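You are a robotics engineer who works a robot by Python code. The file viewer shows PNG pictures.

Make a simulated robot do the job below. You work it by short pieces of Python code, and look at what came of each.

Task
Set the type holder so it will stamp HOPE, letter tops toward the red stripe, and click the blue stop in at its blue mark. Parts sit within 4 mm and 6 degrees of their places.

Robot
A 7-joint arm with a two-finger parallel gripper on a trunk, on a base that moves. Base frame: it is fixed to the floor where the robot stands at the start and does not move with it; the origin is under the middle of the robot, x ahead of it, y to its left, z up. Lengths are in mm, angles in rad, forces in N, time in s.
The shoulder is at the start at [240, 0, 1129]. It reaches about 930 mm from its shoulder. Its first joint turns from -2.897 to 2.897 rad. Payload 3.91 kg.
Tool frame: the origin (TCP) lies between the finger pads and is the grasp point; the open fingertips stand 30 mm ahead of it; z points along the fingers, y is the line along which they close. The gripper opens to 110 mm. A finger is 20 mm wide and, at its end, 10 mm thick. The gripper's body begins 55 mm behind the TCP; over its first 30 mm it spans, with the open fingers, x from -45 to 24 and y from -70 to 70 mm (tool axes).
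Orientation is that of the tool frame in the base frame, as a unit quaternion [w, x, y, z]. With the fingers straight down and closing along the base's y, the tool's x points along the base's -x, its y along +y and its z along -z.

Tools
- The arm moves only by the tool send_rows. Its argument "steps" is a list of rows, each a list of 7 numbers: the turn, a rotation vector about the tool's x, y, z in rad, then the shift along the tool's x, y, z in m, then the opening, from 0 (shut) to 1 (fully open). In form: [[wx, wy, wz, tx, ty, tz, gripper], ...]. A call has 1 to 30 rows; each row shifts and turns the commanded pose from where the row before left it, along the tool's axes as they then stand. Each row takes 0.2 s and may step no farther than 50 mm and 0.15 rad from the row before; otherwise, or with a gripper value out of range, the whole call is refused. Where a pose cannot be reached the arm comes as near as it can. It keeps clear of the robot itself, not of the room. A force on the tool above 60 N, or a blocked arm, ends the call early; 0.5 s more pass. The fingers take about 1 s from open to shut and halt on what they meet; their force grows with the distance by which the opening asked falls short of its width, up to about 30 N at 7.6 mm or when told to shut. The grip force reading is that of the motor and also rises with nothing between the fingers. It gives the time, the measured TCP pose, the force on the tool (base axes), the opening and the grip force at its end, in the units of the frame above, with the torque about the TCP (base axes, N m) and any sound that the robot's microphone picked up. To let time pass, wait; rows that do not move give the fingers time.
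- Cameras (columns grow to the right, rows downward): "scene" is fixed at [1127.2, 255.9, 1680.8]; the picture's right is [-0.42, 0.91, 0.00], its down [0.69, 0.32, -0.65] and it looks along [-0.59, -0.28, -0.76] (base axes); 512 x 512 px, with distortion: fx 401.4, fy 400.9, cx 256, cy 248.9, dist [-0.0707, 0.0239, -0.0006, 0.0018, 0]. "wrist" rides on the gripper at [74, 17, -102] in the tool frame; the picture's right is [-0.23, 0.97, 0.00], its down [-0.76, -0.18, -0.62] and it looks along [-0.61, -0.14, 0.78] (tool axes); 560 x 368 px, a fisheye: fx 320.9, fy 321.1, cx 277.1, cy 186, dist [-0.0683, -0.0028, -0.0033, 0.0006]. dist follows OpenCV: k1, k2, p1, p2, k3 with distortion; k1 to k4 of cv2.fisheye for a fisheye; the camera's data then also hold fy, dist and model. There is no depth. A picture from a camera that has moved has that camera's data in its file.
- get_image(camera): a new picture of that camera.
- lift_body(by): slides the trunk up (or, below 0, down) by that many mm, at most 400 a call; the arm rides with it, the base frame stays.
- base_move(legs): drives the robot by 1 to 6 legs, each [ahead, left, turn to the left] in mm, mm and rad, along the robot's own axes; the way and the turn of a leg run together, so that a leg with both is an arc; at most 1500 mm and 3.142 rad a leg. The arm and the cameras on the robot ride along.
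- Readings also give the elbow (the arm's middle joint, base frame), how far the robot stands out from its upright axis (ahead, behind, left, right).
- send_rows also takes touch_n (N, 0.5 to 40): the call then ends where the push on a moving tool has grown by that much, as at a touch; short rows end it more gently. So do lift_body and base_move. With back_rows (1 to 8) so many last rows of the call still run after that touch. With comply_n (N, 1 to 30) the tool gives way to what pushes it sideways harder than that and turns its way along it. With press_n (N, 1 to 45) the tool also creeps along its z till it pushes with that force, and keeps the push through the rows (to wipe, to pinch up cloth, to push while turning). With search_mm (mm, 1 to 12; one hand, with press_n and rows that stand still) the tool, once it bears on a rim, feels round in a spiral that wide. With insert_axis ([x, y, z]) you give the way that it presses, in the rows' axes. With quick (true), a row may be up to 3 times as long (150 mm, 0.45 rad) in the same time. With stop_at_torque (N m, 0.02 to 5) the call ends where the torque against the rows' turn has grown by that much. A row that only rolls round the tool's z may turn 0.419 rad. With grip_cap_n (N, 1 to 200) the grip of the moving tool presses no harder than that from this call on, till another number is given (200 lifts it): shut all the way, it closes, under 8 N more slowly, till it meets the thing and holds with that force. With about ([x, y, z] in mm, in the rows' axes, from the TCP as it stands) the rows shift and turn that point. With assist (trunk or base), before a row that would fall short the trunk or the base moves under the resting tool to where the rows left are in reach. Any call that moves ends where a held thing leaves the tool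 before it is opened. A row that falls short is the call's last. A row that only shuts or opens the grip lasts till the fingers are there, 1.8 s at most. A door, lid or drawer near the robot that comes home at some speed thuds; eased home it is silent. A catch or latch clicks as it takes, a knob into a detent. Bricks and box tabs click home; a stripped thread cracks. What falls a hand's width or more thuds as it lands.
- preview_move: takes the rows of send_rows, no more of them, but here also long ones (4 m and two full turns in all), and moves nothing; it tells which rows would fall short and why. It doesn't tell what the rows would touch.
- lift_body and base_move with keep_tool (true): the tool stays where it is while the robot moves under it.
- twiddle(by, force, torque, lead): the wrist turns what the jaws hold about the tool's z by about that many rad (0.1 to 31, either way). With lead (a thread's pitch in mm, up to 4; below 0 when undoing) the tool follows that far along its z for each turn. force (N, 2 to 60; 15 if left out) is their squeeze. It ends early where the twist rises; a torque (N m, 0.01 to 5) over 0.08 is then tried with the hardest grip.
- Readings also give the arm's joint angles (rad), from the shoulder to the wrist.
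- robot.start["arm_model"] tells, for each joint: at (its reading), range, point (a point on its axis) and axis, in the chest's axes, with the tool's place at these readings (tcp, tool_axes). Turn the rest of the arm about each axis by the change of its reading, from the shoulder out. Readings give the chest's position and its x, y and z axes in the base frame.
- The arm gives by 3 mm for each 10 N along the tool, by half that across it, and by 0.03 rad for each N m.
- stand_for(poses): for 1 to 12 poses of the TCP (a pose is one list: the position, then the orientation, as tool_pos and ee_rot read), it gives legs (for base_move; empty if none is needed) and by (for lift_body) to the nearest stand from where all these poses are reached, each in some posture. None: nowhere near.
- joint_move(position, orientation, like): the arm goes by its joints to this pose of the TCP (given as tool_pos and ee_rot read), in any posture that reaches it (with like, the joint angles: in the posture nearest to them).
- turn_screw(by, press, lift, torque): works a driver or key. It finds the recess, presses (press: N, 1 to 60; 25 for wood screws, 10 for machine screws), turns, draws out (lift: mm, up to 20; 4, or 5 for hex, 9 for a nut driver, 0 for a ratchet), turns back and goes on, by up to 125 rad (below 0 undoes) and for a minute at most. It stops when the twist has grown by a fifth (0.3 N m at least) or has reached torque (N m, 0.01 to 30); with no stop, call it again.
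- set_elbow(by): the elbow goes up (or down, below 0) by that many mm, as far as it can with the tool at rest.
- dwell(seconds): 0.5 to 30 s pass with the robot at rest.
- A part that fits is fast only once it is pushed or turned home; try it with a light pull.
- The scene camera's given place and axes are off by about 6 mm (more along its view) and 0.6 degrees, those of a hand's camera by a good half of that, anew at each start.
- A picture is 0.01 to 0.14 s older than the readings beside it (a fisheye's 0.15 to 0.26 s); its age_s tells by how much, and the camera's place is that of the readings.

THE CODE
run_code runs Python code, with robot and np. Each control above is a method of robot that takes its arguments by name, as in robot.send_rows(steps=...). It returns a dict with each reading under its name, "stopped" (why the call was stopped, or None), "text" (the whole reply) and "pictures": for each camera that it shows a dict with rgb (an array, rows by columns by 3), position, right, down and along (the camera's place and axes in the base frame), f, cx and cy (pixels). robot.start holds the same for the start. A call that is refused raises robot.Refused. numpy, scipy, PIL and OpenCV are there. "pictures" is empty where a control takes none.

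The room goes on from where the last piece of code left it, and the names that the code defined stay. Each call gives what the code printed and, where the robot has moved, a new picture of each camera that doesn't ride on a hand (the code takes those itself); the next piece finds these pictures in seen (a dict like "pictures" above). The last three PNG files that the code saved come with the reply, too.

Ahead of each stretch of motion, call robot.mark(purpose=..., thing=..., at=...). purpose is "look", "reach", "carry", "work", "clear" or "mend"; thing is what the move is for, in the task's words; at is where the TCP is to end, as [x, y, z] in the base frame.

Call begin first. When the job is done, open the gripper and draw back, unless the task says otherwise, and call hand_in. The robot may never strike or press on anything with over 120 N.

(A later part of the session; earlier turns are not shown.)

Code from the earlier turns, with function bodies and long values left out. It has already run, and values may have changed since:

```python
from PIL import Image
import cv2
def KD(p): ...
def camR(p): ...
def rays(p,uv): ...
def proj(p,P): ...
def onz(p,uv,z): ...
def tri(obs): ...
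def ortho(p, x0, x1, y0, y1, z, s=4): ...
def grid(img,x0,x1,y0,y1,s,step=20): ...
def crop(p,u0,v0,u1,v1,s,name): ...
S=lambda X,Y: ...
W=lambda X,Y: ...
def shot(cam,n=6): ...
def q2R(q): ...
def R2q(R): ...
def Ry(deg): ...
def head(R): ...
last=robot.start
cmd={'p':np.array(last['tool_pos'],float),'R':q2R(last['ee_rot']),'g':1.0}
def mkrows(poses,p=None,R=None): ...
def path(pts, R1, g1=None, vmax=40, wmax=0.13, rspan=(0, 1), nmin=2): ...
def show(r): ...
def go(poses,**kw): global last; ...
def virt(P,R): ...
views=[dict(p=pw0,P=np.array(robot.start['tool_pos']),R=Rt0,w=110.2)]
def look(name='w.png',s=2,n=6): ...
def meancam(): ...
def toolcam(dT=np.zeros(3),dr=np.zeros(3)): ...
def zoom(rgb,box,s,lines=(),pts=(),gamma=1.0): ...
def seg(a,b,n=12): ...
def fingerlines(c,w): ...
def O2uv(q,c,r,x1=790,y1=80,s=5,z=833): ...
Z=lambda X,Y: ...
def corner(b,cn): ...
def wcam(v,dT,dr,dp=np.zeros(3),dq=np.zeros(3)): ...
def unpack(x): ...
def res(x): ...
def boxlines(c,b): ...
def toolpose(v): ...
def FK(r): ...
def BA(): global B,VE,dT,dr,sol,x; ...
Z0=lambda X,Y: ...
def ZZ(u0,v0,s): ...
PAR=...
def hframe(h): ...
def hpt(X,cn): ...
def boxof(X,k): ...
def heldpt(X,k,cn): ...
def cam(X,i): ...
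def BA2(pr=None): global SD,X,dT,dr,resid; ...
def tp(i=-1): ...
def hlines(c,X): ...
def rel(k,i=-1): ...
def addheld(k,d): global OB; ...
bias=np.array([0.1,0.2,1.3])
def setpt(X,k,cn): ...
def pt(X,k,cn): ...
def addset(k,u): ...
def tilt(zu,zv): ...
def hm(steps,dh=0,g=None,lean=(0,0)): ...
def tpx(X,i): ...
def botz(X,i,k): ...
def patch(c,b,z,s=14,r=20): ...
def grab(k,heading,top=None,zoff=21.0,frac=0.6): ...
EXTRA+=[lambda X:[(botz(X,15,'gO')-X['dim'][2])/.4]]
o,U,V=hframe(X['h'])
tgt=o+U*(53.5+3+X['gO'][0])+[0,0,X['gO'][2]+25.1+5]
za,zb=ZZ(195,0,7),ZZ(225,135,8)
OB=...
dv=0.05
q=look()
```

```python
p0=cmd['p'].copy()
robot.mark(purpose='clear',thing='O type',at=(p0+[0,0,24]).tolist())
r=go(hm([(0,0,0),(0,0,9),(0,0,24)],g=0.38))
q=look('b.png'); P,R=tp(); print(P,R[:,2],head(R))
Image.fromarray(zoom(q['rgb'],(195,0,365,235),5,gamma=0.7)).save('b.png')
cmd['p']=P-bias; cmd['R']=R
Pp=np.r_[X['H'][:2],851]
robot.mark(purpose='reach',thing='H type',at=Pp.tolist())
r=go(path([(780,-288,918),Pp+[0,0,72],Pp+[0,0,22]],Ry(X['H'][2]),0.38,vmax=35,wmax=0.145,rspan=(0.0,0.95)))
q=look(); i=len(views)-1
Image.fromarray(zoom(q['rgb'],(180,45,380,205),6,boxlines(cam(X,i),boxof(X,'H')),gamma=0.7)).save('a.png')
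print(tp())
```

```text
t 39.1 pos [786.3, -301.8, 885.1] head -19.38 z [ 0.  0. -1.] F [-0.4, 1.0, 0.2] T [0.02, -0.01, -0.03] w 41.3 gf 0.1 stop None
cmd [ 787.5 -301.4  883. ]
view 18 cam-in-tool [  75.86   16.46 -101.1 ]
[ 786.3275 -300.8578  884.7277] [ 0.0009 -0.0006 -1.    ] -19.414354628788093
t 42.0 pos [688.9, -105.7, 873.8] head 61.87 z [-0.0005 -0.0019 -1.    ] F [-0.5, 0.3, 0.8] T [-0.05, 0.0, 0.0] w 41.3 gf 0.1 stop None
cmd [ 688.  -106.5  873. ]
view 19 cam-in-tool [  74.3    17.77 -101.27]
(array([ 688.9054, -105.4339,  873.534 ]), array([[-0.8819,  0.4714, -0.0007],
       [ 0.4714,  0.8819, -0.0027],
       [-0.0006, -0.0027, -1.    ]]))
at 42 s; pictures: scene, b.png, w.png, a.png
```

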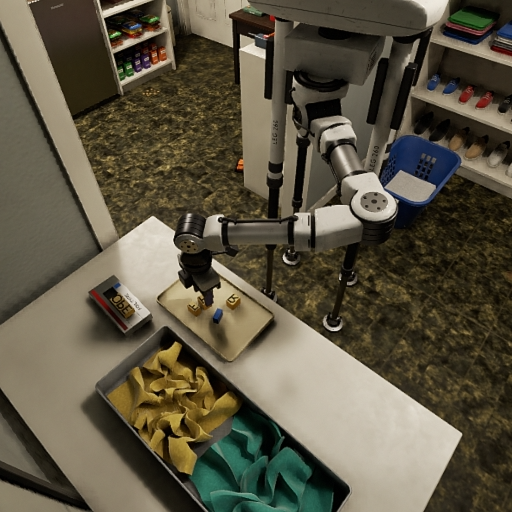

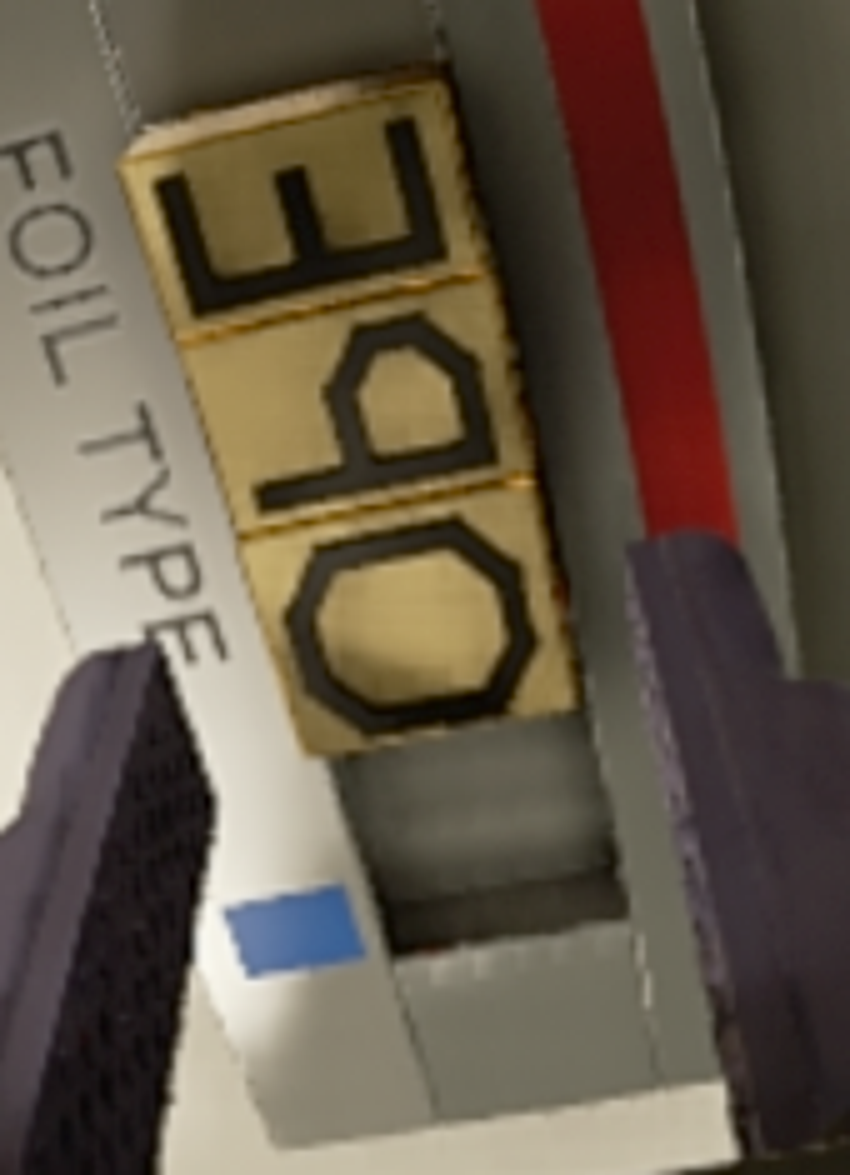

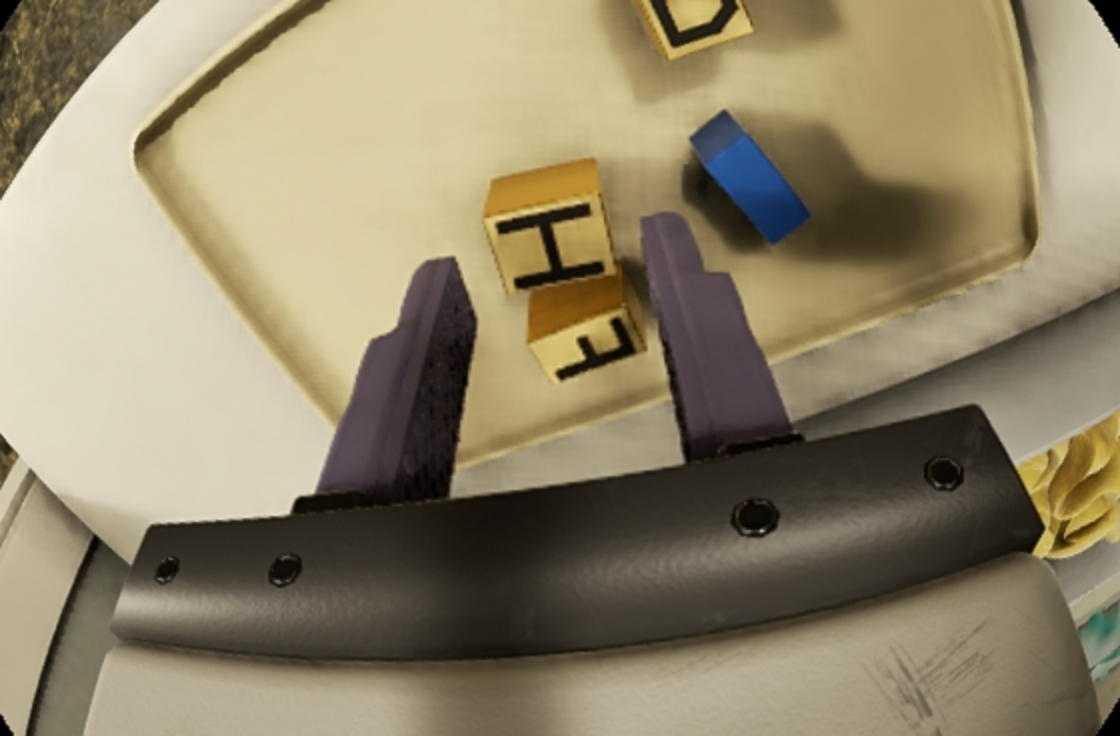

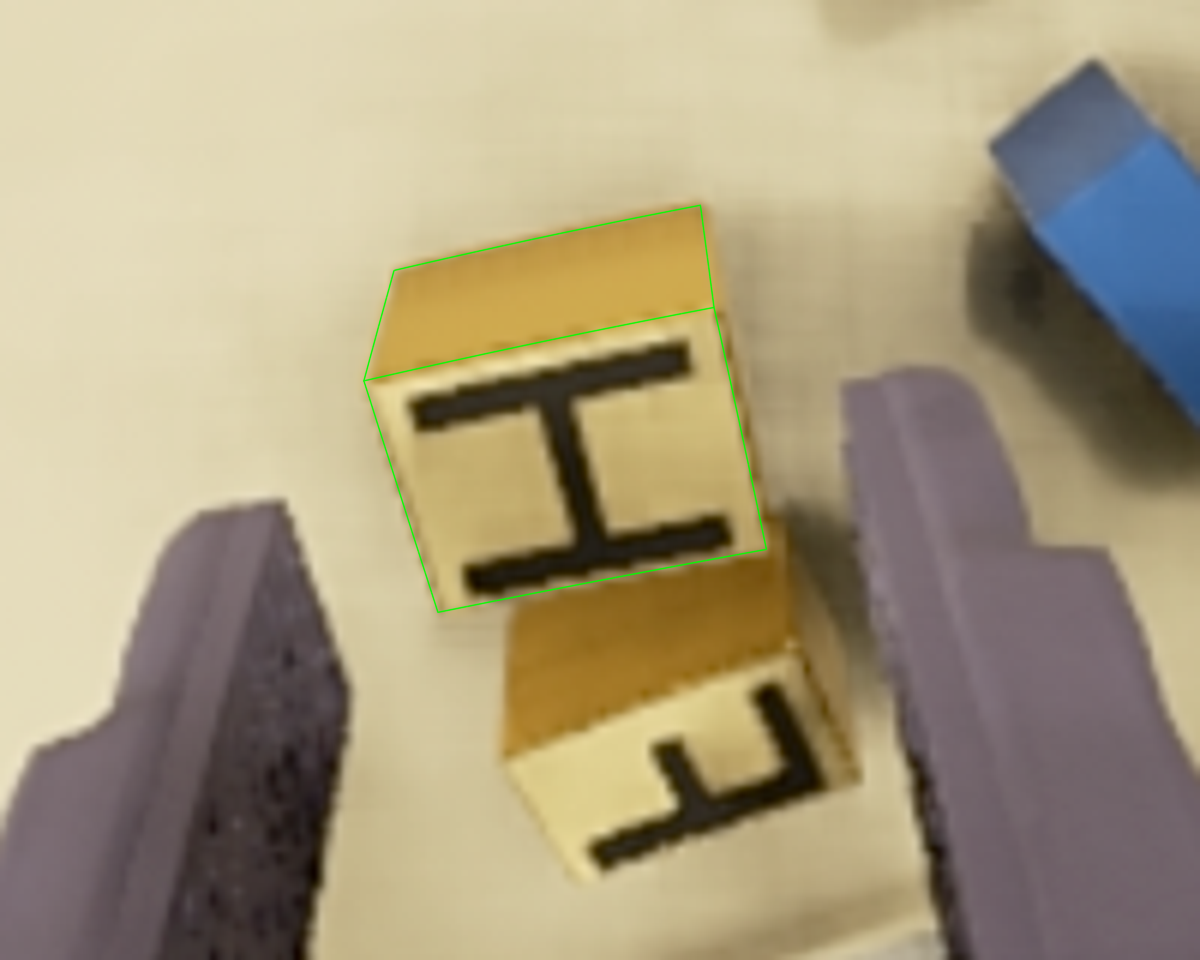

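```python
za=ZZ(180,45,6)
OB+=[(19,'H',cn,za(*c)) for cn,c in {'t2':(363,380),'t3':(717,310),'t1':(438,612),'t0':(768,550),'b2':(394,268),'b3':(703,202)}.items()]
OB+=[(19,'S',cn,za(*c)) for cn,c in {'b1':(988,147),'b2':(1095,57),'t2':(1157,131),'t1':(1036,231)}.items()]
za=ZZ(195,0,5); addset('O',53.2)
OB+=[(18,'h',cn,za(*c)) for cn,c in {'s00':(139,136),'s01':(447,60),'s10':(390,962),'s11':(630,919),'m10':(439,1122),'m11':(659,1088),'o10':(278,1150),'k00':(219,910),'k01':(342,883),'k11':(369,957),'k10':(249,980)}.items()]
OB+=[(18,'iE',cn,za(*c)) for cn,c in {'t2':(117,159),'t3':(440,76),'t1':(176,341),'t0':(490,270)}.items()]
OB+=[(18,'iP',cn,za(*c)) for cn,c in {'t2':(178,347),'t3':(491,276),'t1':(237,536),'t0':(535,476)}.items()]
OB+=[(18,'iO',cn,za(*c)) for cn,c in {'t2':(238,541),'t3':(536,481),'t1':(306,763),'t0':(580,711)}.items()]
BA2(['dim','h','iE','iP','iO','H','S','v19'])
grab('H',X['H'][2])
```

```text
dim [ 29.2401 830.2025 805.1215 828.1561] +- [0.06 0.61 0.63 0.64]
h [ 805.2524 -250.6313  -19.3522  826.2142  105.9404   30.5481   30.7596   39.459   800.7383   10.7326] +- [0.2  0.24 0.07 0.71 0.29 0.11 0.11 0.12 1.02 0.26]
S [710.1762 -56.198    4.1953  13.6693] +- 
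H [ 687.9341 -106.5395   61.952    23.2184] +- 
iE [9.2657 0.0673 0.1221 0.3473] +- 
iP [29.3347  0.13   -0.0339 -0.0031] +- 
iO [53.4147 -0.0241 -0.3907 -0.0111] +- 
v19 [-0.0224 -0.2277 -0.2629 -0.0006  0.0001  0.0005] +- 
rms 1.0549413183204028
d [ -0.949   -0.8779 -22.0686]
t 43.8 pos [688.2, -105.7, 850.4] head 62.34 z [ 0.0058 -0.0014 -1.    ] F [-0.5, 0.2, 1.0] T [0.01, 0.01, -0.01] w 29.1 gf 29.9 stop None
cmd [ 687.  -107.4  850.9]
view 20 cam-in-tool [  73.7    16.53 -102.51]
[ 688.3021 -105.9703  850.7483] [ 0.0069 -0.0006 -1.    ] 62.33842645727485
at 44 s; pictures: scene, w.png, a.png
```

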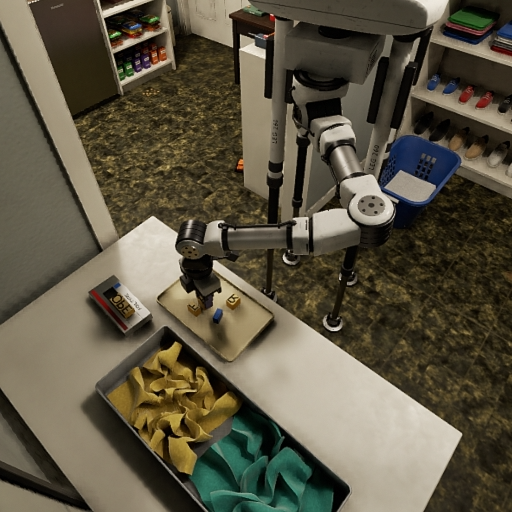

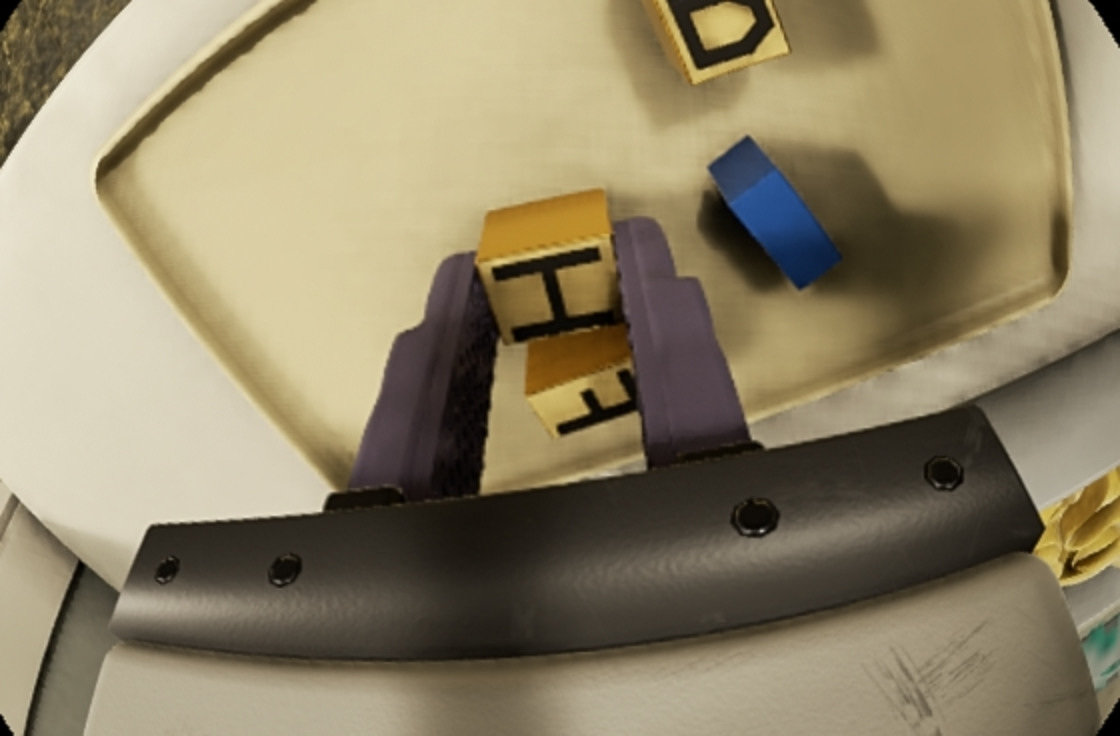

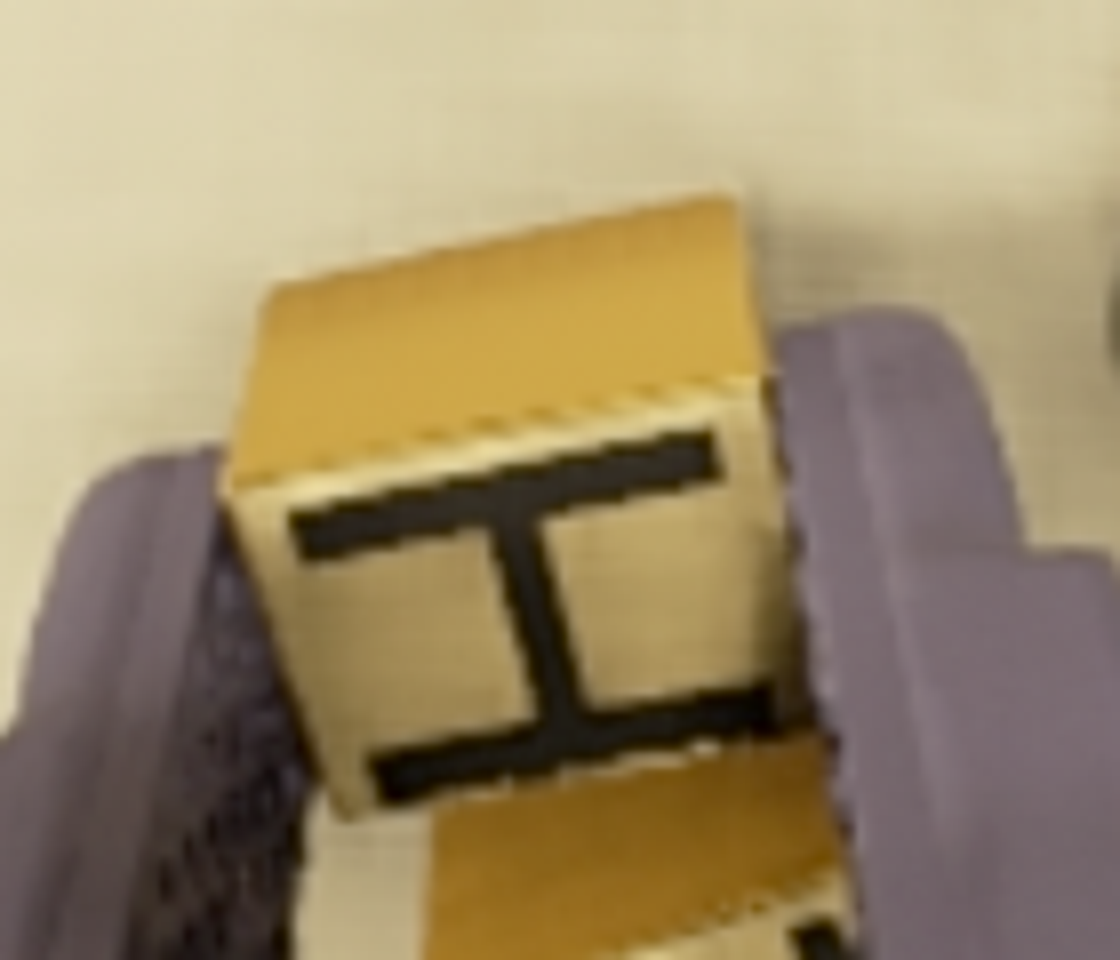

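```python
addheld('H',{'t2':(222,488),'t3':(762,376),'b2':(269,288),'b3':(735,193),'t1':(338,826),'t0':(822,738)})
EXTRA+=[lambda X:[(botz(X,20,'gH')-X['dim'][2])/.4]]
BA2(['h','gH','H'])
o,U,V=hframe(X['h'])
tgt=o+U*(78.9+3+X['gH'][0])+[0,0,X['gH'][2]+25.1+5]
p0=cmd['p']
pl=path([p0+[0,0,50],p0+[0,0,85],tgt-bias+U*4+[0,0,65],tgt-bias+U*2+[0,0,35],tgt-bias],Ry(X['h'][2]),0,vmax=30,wmax=0.148,rspan=(0.11,0.92))
print(np.round([np.r_[a-p0,head(b)] for a,b,c in pl[:4]],1)); print(np.round([np.r_[a-pl[-1][0],head(b)] for a,b,c in pl[-5:]],1))
assert all(np.linalg.norm((a-p0)[:2])<4 for a,b,c in pl[:5] if a[2]-p0[2]<26)
robot.mark(purpose='carry',thing='H type',at=(o+U*78.9+[0,0,35]).tolist())
r=go(pl)
q=look(); i=len(views)-1; rel('gH')
Image.fromarray(zoom(q['rgb'],(195,0,375,140),7,gamma=0.7)).save('a.png')
Image.fromarray(zoom(q['rgb'],(225,135,365,255),8,gamma=0.7)).save('c.png')
```

```text
h [ 805.2518 -250.6278  -19.349   826.2001  105.9326   30.5469   30.7573   39.4577  800.7201   10.7316] +- [0.2  0.24 0.07 0.71 0.29 0.11 0.11 0.12 1.02 0.26]
H [ 687.9437 -106.5423   61.9475   23.2878] +- 
gH [ 0.062  -0.0268 20.3057 -0.0019  0.0098  0.0017] +- [0.29 0.12 0.68 0.   0.01 0.  ]
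rms 1.051650359898479
[[  0.1  -0.1   9.8  62.1]
 [  1.5  -3.7  28.8  62.1]
 [  7.2 -18.1  47.3  55.3]
 [ 15.3 -38.2  58.5  47.2]]
[[-21.4  48.4  44.6  -1.4]
 [-12.3  26.5  38.9  -9.6]
 [ -3.9   7.   27.1 -17.7]
 [ -0.3  -0.2   9.8 -19.3]
 [  0.    0.    0.  -19.3]]
t 47.1 pos [779.7, -330.2, 875.3] head -19.38 z [ 0.0037  0.0051 -1.    ] F [0.2, 0.1, -1.4] T [0.03, 0.01, 0.0] w 29.3 gf 30.0 stop None
cmd [ 778.  -328.2  875.3]
view 21 cam-in-tool [  76.34   15.64 -102.51]
tcp [82.57  1.61 49.55] dhead 0.03 z [-0.0044  0.0022 -1.    ]
{'b0': [93.72, 16.34, 4.04], 'b1': [93.69, -12.89, 3.92], 'b2': [70.4, -12.87, 4.25], 'b3': [70.44, 16.37, 4.37]}
mean [82.0621  1.7355  4.1439]
at 47 s; pictures: scene, w.png, a.png, c.png
```

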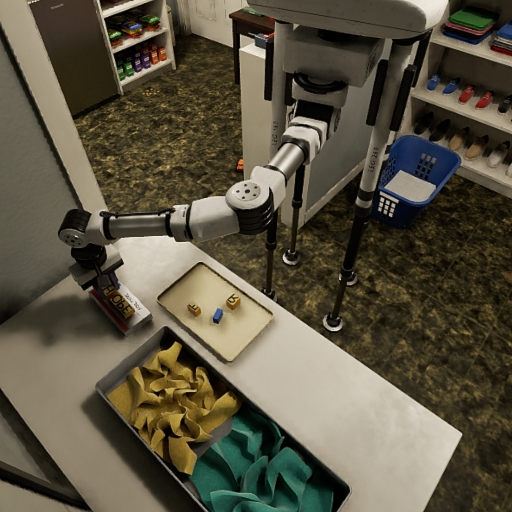

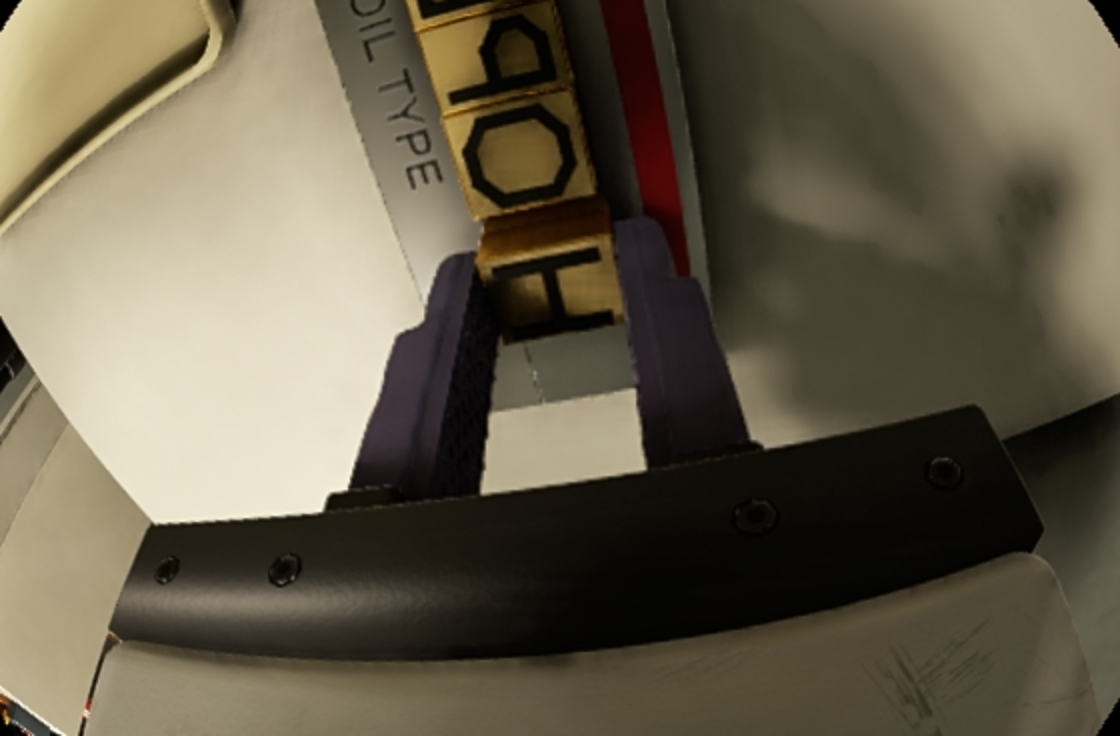

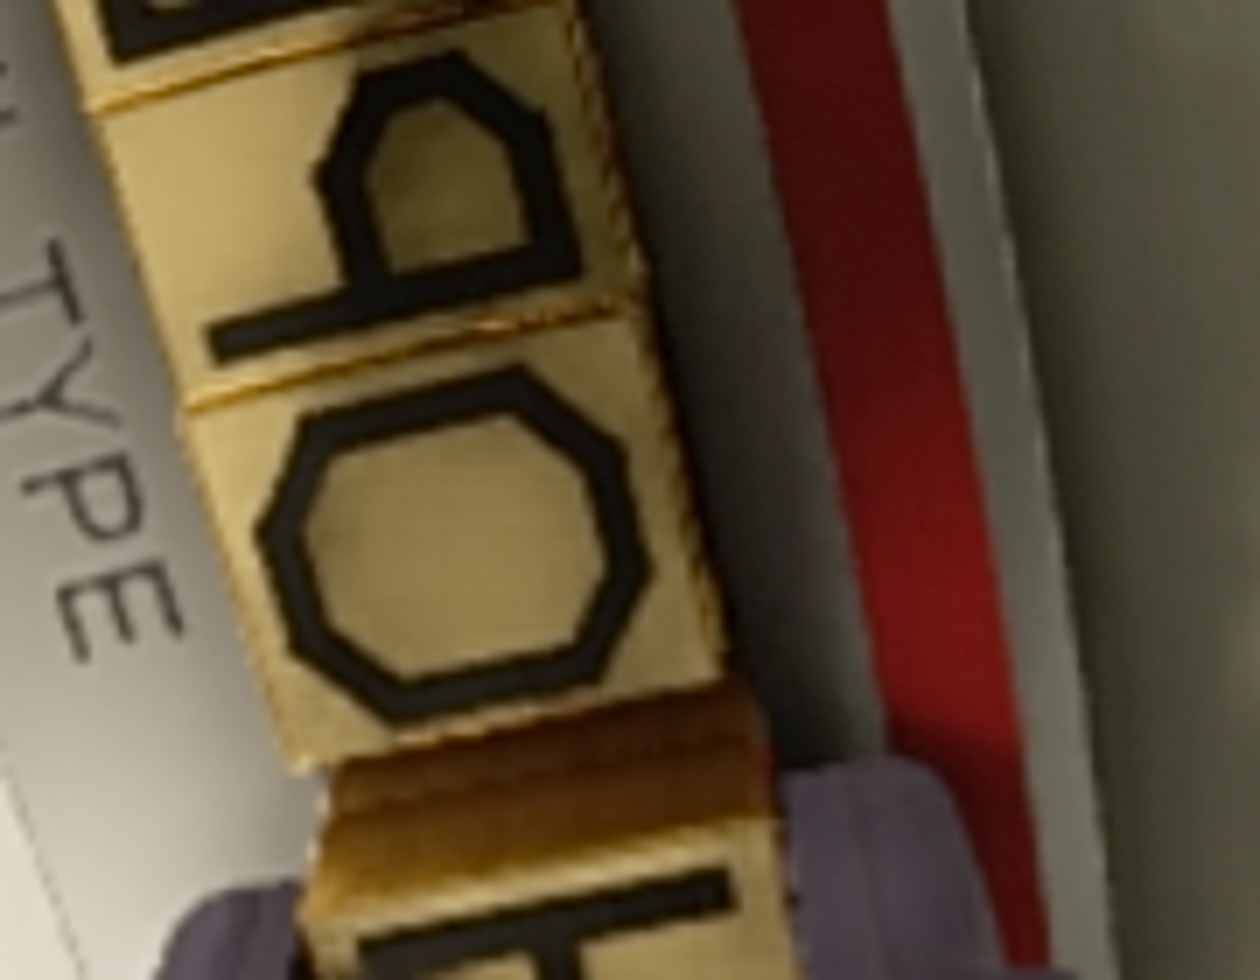

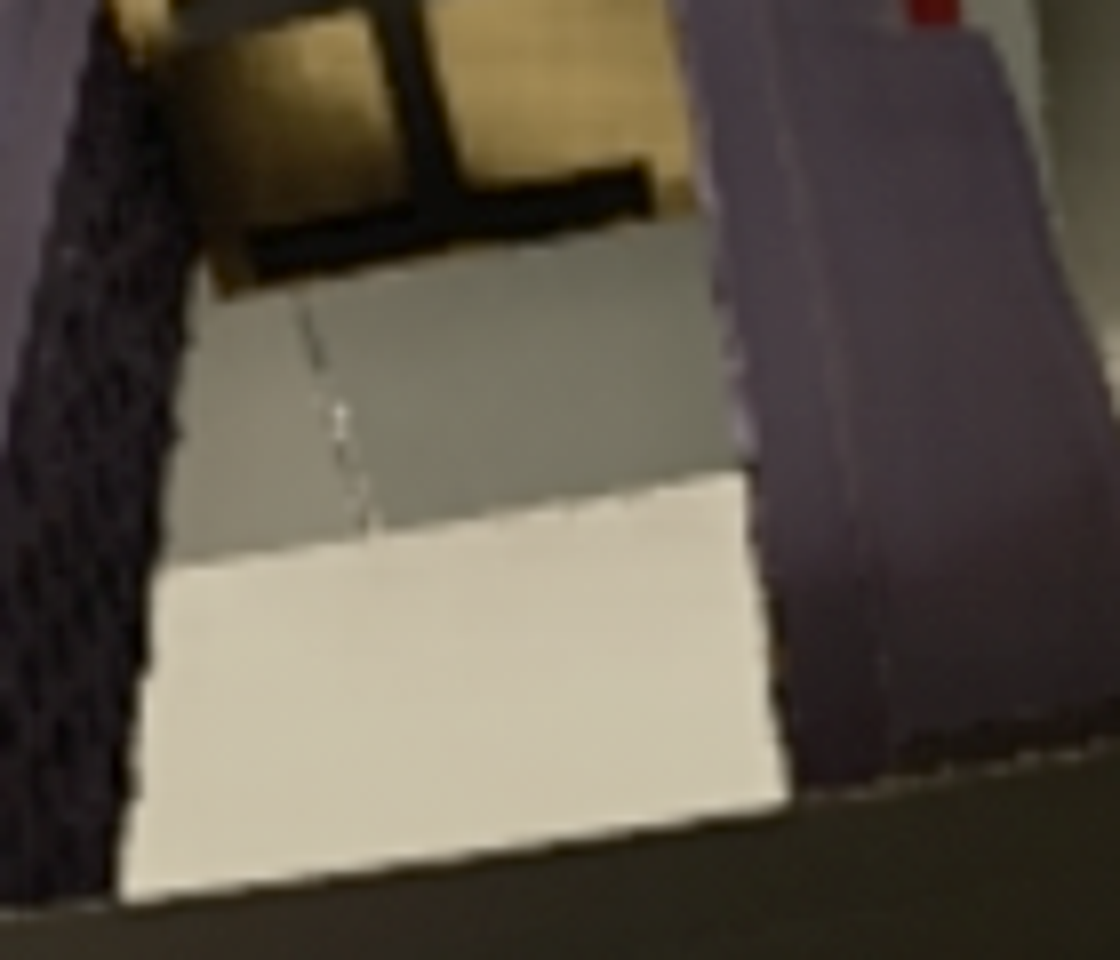

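```python
za,zb=ZZ(195,0,7),ZZ(225,135,8)
OB+=[(21,'iP',cn,za(*c)) for cn,c in {'t2':(85,115),'t1':(179,408),'t0':(633,295)}.items()]
OB+=[(21,'iO',cn,za(*c)) for cn,c in {'t2':(178,418),'t3':(633,305),'t1':(292,778),'t0':(721,683)}.items()]
OB+=[(21,'h','m10',zb(374,536))]
BA2(['h','gH','iO','v21']); rel('gH')
```

```text
h [ 805.2181 -250.76    -19.3407  826.0505  106.1391   30.5879   30.8168   39.5149  800.589    10.7294] +- [0.19 0.24 0.07 0.7  0.28 0.1  0.1  0.12 1.01 0.26]
iO [53.5082 -0.0545  0.0124 -0.0193] +- 
gH [ 0.0597 -0.0251 20.3128 -0.002   0.0097  0.0018] +- [0.29 0.12 0.68 0.   0.01 0.  ]
v21 [ 0.1043  0.8366 -0.1837  0.0005 -0.0002 -0.0014] +- 
rms 1.0486948739769297
tcp [81.61  1.41 49.51] dhead -0.06 z [-0.005   0.0023 -1.    ]
{'b0': [92.77, 16.13, 3.99], 'b1': [92.69, -13.12, 3.86], 'b2': [69.39, -13.05, 4.21], 'b3': [69.48, 16.2, 4.33]}
mean [81.083   1.5387  4.0958]
at 47 s; pictures: none, as the robot has not moved
```

```python
dv=-1.55
r=go(hm([(-.2,dv,-1.2),(-.4,dv,-3.5),(-.8,dv,-7),(-1.4,dv,-10.5),(-2.0,dv,-13),(-2.4,dv,-14.5),(-2.5,dv,-15.6),(-2.5,dv,-16.6),(-2.5,dv,-17.6),(-2.5,dv,-18.6),(-2.5,dv,-19.6)]),touch_n=3.5)
q=look(); rel('gH')
Image.fromarray(zoom(q['rgb'],(195,0,375,140),7,gamma=0.7)).save('a.png')
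```

```text
t 49.7 pos [778.2, -325.6, 859.0] head -19.28 z [ 0.0037  0.0051 -1.    ] F [-0.5, -0.1, 0.6] T [0.01, -0.02, 0.01] w 29.3 gf 29.9 stop stopped in row 10: the force on the tool changed by as much as was asked; the commanded pose now lies on the row's line, as far along as the tool got
cmd [ 778.2 -325.6  859. ]
view 22 cam-in-tool [  73.98   16.06 -103.43]
tcp [79.68 -1.09 33.77] dhead 0.06 z [-0.0052  0.0035 -1.    ]
{'b0': [90.79, 13.71, -11.75], 'b1': [90.77, -15.54, -11.9], 'b2': [67.47, -15.52, -11.55], 'b3': [67.5, 13.73, -11.4]}
mean [ 79.1341  -0.9048 -11.6501]
at 50 s; pictures: scene, w.png, a.png
```

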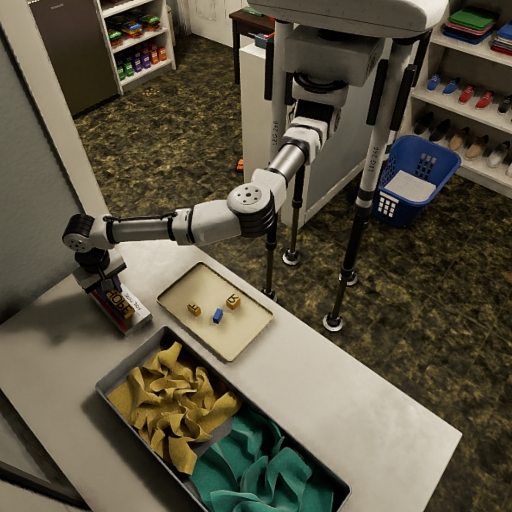

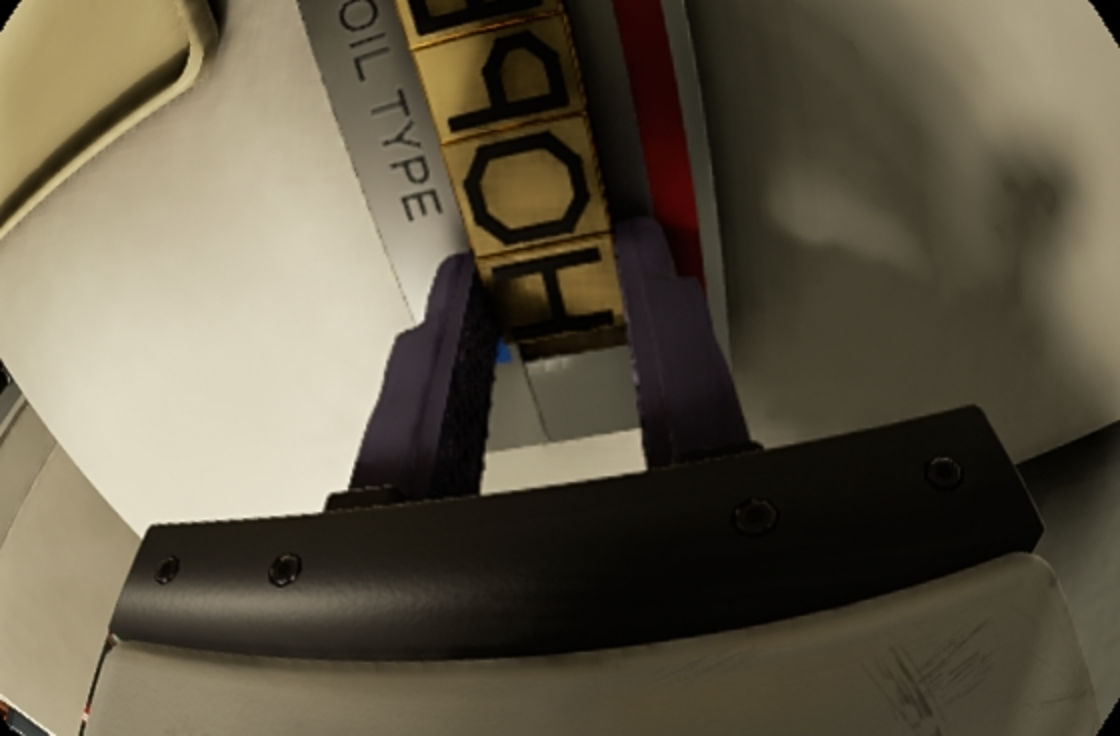

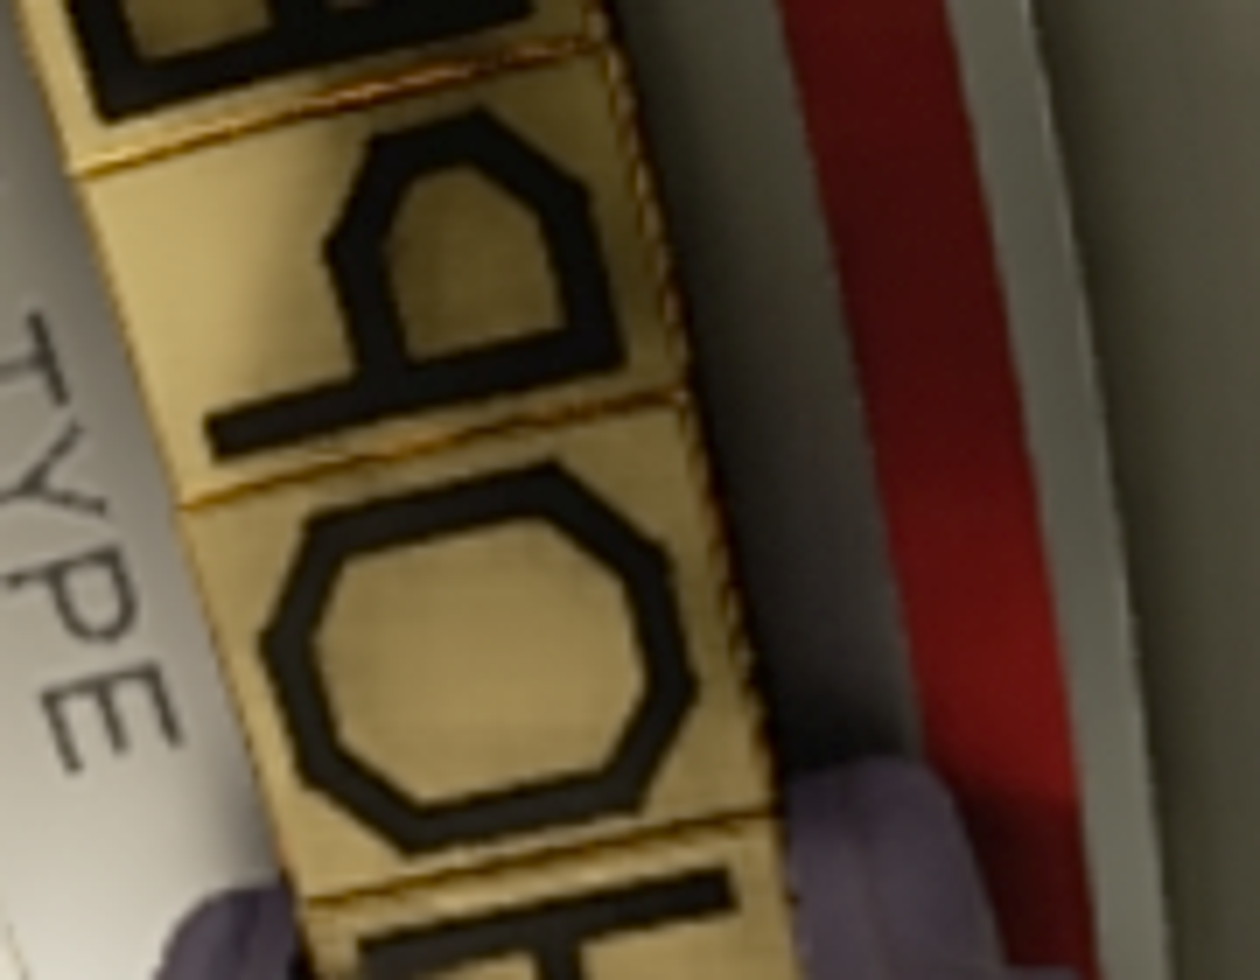

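```python
p0=cmd['p'].copy()
robot.mark(purpose='clear',thing='H type',at=(p0+[0,0,24]).tolist())
r=go(hm([(0,0,0),(0,0,9),(0,0,24)],g=0.38))
q=look('b.png'); P,R=tp(); print(P,R[:,2],head(R))
Image.fromarray(zoom(q['rgb'],(195,0,365,215),5,gamma=0.7)).save('b.png')
cmd['p']=P-bias; cmd['R']=R
Ps=np.r_[X['S'][:2],X['dim'][3]+21.5]-4.5*Ry(X['S'][2])[:,0]
robot.mark(purpose='reach',thing='blue stop',at=Ps.tolist())
r=go(path([(774,-310,920),Ps+[0,0,75],Ps+[0,0,23]],Ry(X['S'][2]),0.38,vmax=38,rspan=(0.0,0.92)))
q=look(); i=len(views)-1
Image.fromarray(zoom(q['rgb'],(180,45,380,205),6,boxlines(cam(X,i),boxof(X,'S')),gamma=0.7)).save('a.png')
print(tp())
```

```text
t 51.1 pos [778.2, -324.5, 885.0] head -19.22 z [-0.0016 -0.0012 -1.    ] F [0.4, -0.3, 0.2] T [-0.02, 0.01, 0.02] w 41.6 gf 0.1 stop None
cmd [ 778.2 -325.6  883. ]
view 23 cam-in-tool [  74.45   17.08 -100.64]
[ 778.2127 -324.2415  884.3749] [-0.0019 -0.0007 -1.    ] -19.215794270373866
t 53.5 pos [712.6, -61.4, 874.4] head 3.81 z [ 0.0072 -0.004  -1.    ] F [-0.4, 0.0, -0.3] T [0.0, -0.01, -0.01] w 41.6 gf 0.1 stop None
cmd [710.5 -60.7 872.7]
view 24 cam-in-tool [  74.87   16.44 -100.82]
(array([712.3458, -60.9807, 873.8497]), array([[-0.068 ,  0.9977,  0.0073],
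       [ 0.9977,  0.068 , -0.0036],
       [-0.0041,  0.007 , -1.    ]]))
at 54 s; pictures: scene, b.png, w.png, a.png
```

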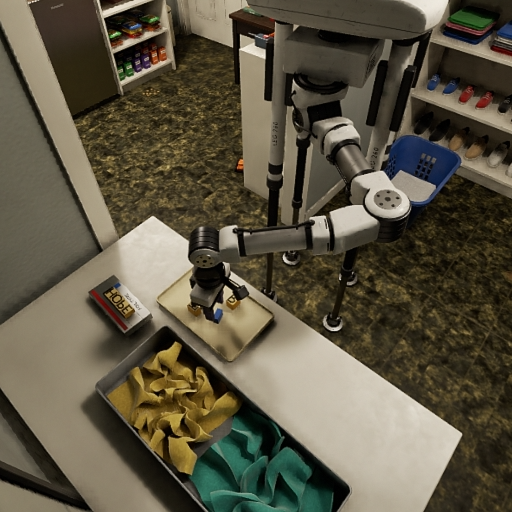

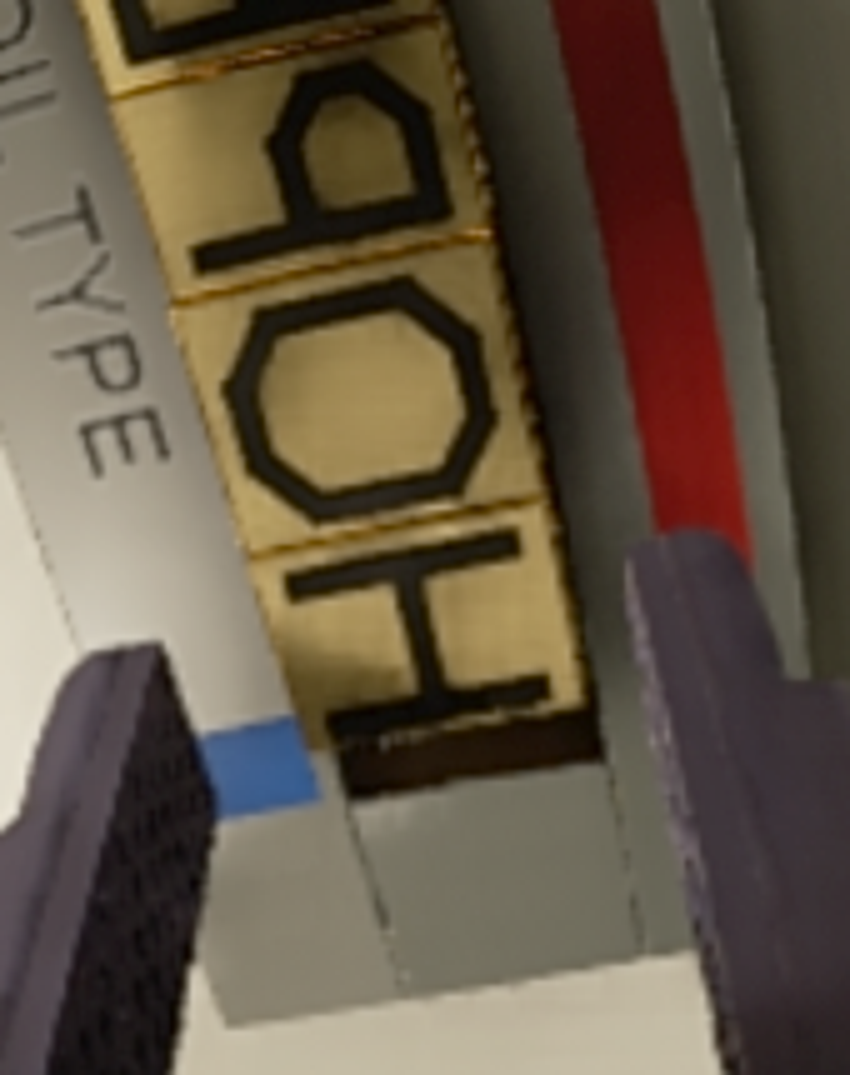

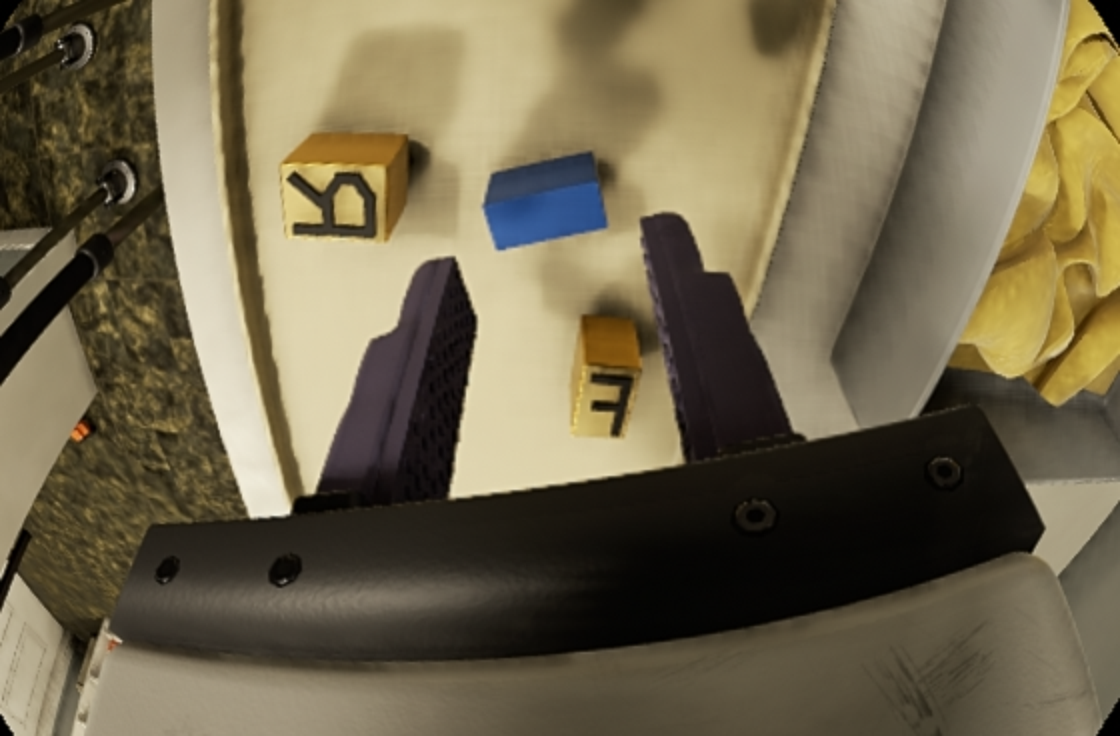

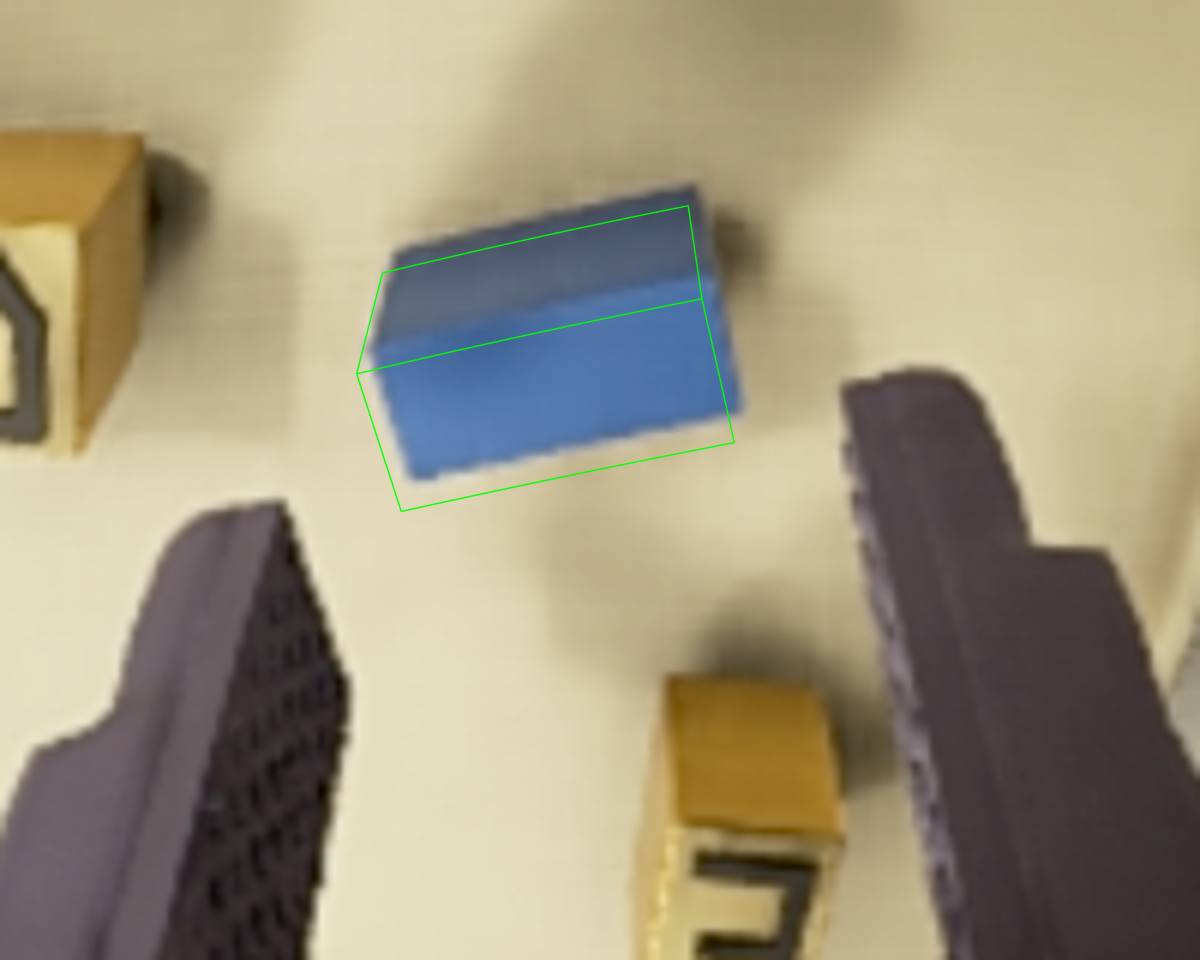

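```python
za=ZZ(180,45,6)
PAR['v24']=(np.zeros(6),0,np.array([1.5,1.5,.8]+[.002]*3))
OB+=[(24,'S',cn,za(*c)) for cn,c in {'t2':(369,349),'t3':(716,276),'t1':(411,482),'t0':(747,410),'b2':(394,251),'b3':(699,183)}.items()]
OB+=[(24,'R',cn,za(*c)) for cn,c in {'t3':(79,224),'t0':(76,457),'b3':(144,134)}.items()]+[(24,'R','t2',W(280,163.5)),(24,'R','t1',W(285,238))]
za=ZZ(195,0,5); addset('H',79)
OB+=[(23,'h',cn,za(*c)) for cn,c in {'s10':(347,803),'s11':(607,757),'m10':(406,997),'m11':(643,958),'o10':(227,1030),'k11':(321,798)}.items()]
OB+=[(23,'iP',cn,za(*c)) for cn,c in {'t2':(106,101),'t3':(441,21),'t1':(171,302),'t0':(491,229)}.items()]
OB+=[(23,'iO',cn,za(*c)) for cn,c in {'t2':(170,310),'t3':(491,237),'t1':(247,555),'t0':(546,492)}.items()]
OB+=[(23,'iH',cn,za(*c)) for cn,c in {'t2':(248,560),'t3':(546,498),'t1':(309,756),'t0':(585,705)}.items()]
BA2(['dim','h','hm','iE','iP','iO','iH','H','S','v23','v24'])
P,R=tp(); print(R.T@(np.r_[X['S'][:2],X['dim'][3]]-P),R[:,2],head(R))
print('gap',X['h'][4]-X['iH'][0]-X['H'][3]/2)
Image.fromarray(zoom(q['rgb'],(130,45,330,155),6,boxlines(cam(X,24),boxof(X,'S'))+boxlines(cam(X,24),boxof(X,'R')),gamma=0.7)).save('a.png')
```

```text
dim [ 29.2722 830.1657 805.0413 828.1745] +- [0.05 0.6  0.62 0.63]
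h [ 805.2129 -250.7856  -19.3562  826.2311  106.2569   30.5894   30.8172   39.497   800.8112   10.7668] +- [0.18 0.23 0.06 0.69 0.26 0.1  0.1  0.11 1.01 0.26]
hm [-26.2633  24.8322  34.7712  93.4154 105.409  -33.846  -18.0906] +- 
S [710.1872 -56.1174   4.2104  13.4696] +- 
H [ 687.9284 -106.5703   61.9196   23.3303] +- 
iE [9.2614 0.0573 0.1141 0.3682] +- 
iP [29.3627  0.105   0.0831  0.0328] +- 
iO [53.4406 -0.0584  0.0751  0.0162] +- 
v24 [-1.3391 -1.5909  1.2517  0.0002  0.0002 -0.0003] +- 
iH [78.7061 -0.1812 -0.0291 -0.0078] +- 
v23 [ 0.2849  0.1853 -3.5863  0.0004 -0.0005 -0.0005] +- 
rms 1.0848635017508175
[ 6.6747 -0.7026 46.898 ] [ 0.0071 -0.0034 -1.    ] 3.882685523765507
gap 15.88561574353701
at 54 s; pictures: a.png
```

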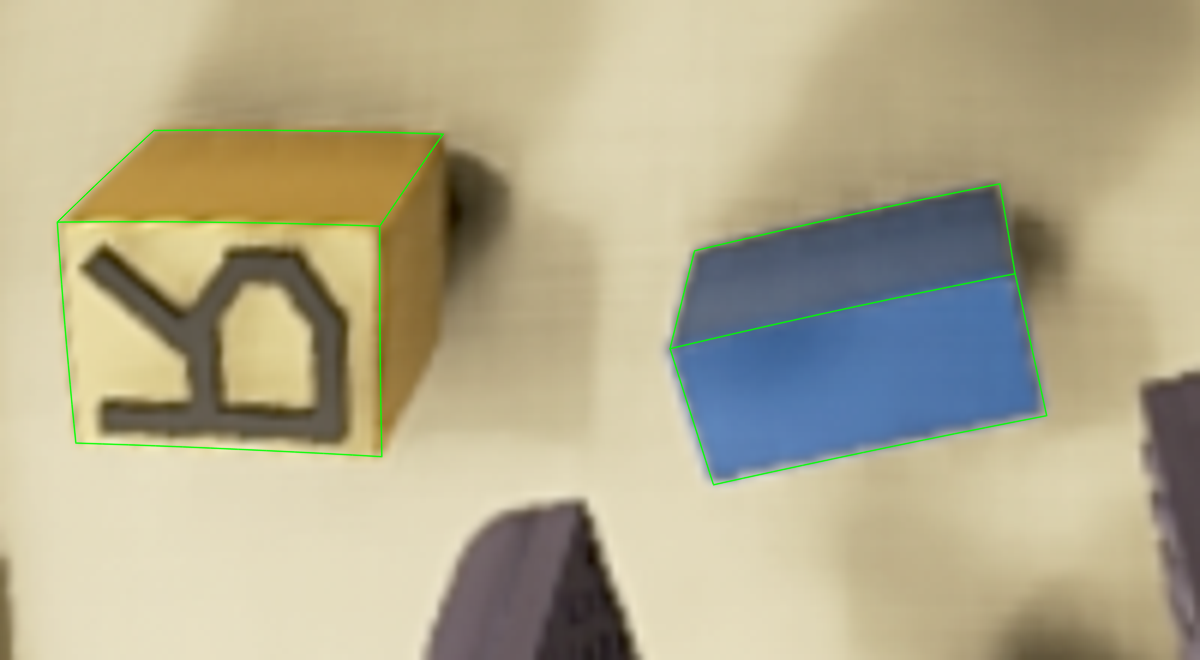

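```python
rr=robot.get_image(camera='wrist'); q2=rr['pictures']['wrist']; print(rr['text'],q2['age_s'],q2['position'],q['position'],rr.get('clock'))
g=lambda a:cv2.cvtColor(a[50:140,130:320],cv2.COLOR_RGB2GRAY).astype(np.float32)
print(cv2.phaseCorrelate(g(q['rgb']),g(q2['rgb'])))
Image.fromarray(zoom(q2['rgb'],(130,45,330,155),6,boxlines(cam(X,24),boxof(X,'S'))+boxlines(cam(X,24),boxof(X,'R')),gamma=0.7)).save('a.png')
print(FK(last))
```

```text
taken 0.194 [723.3  14.8 975. ] [723.3  14.8 975. ] None
((-0.001958115794650439, -0.00880120865040368), 1.011715539737984)
(array([711.9354, -61.4234, 874.1098]), array([[-0.0676,  0.9977,  0.0042],
       [ 0.9977,  0.0676, -0.003 ],
       [-0.0033,  0.004 , -1.    ]]))
at 54 s; pictures: a.png
```

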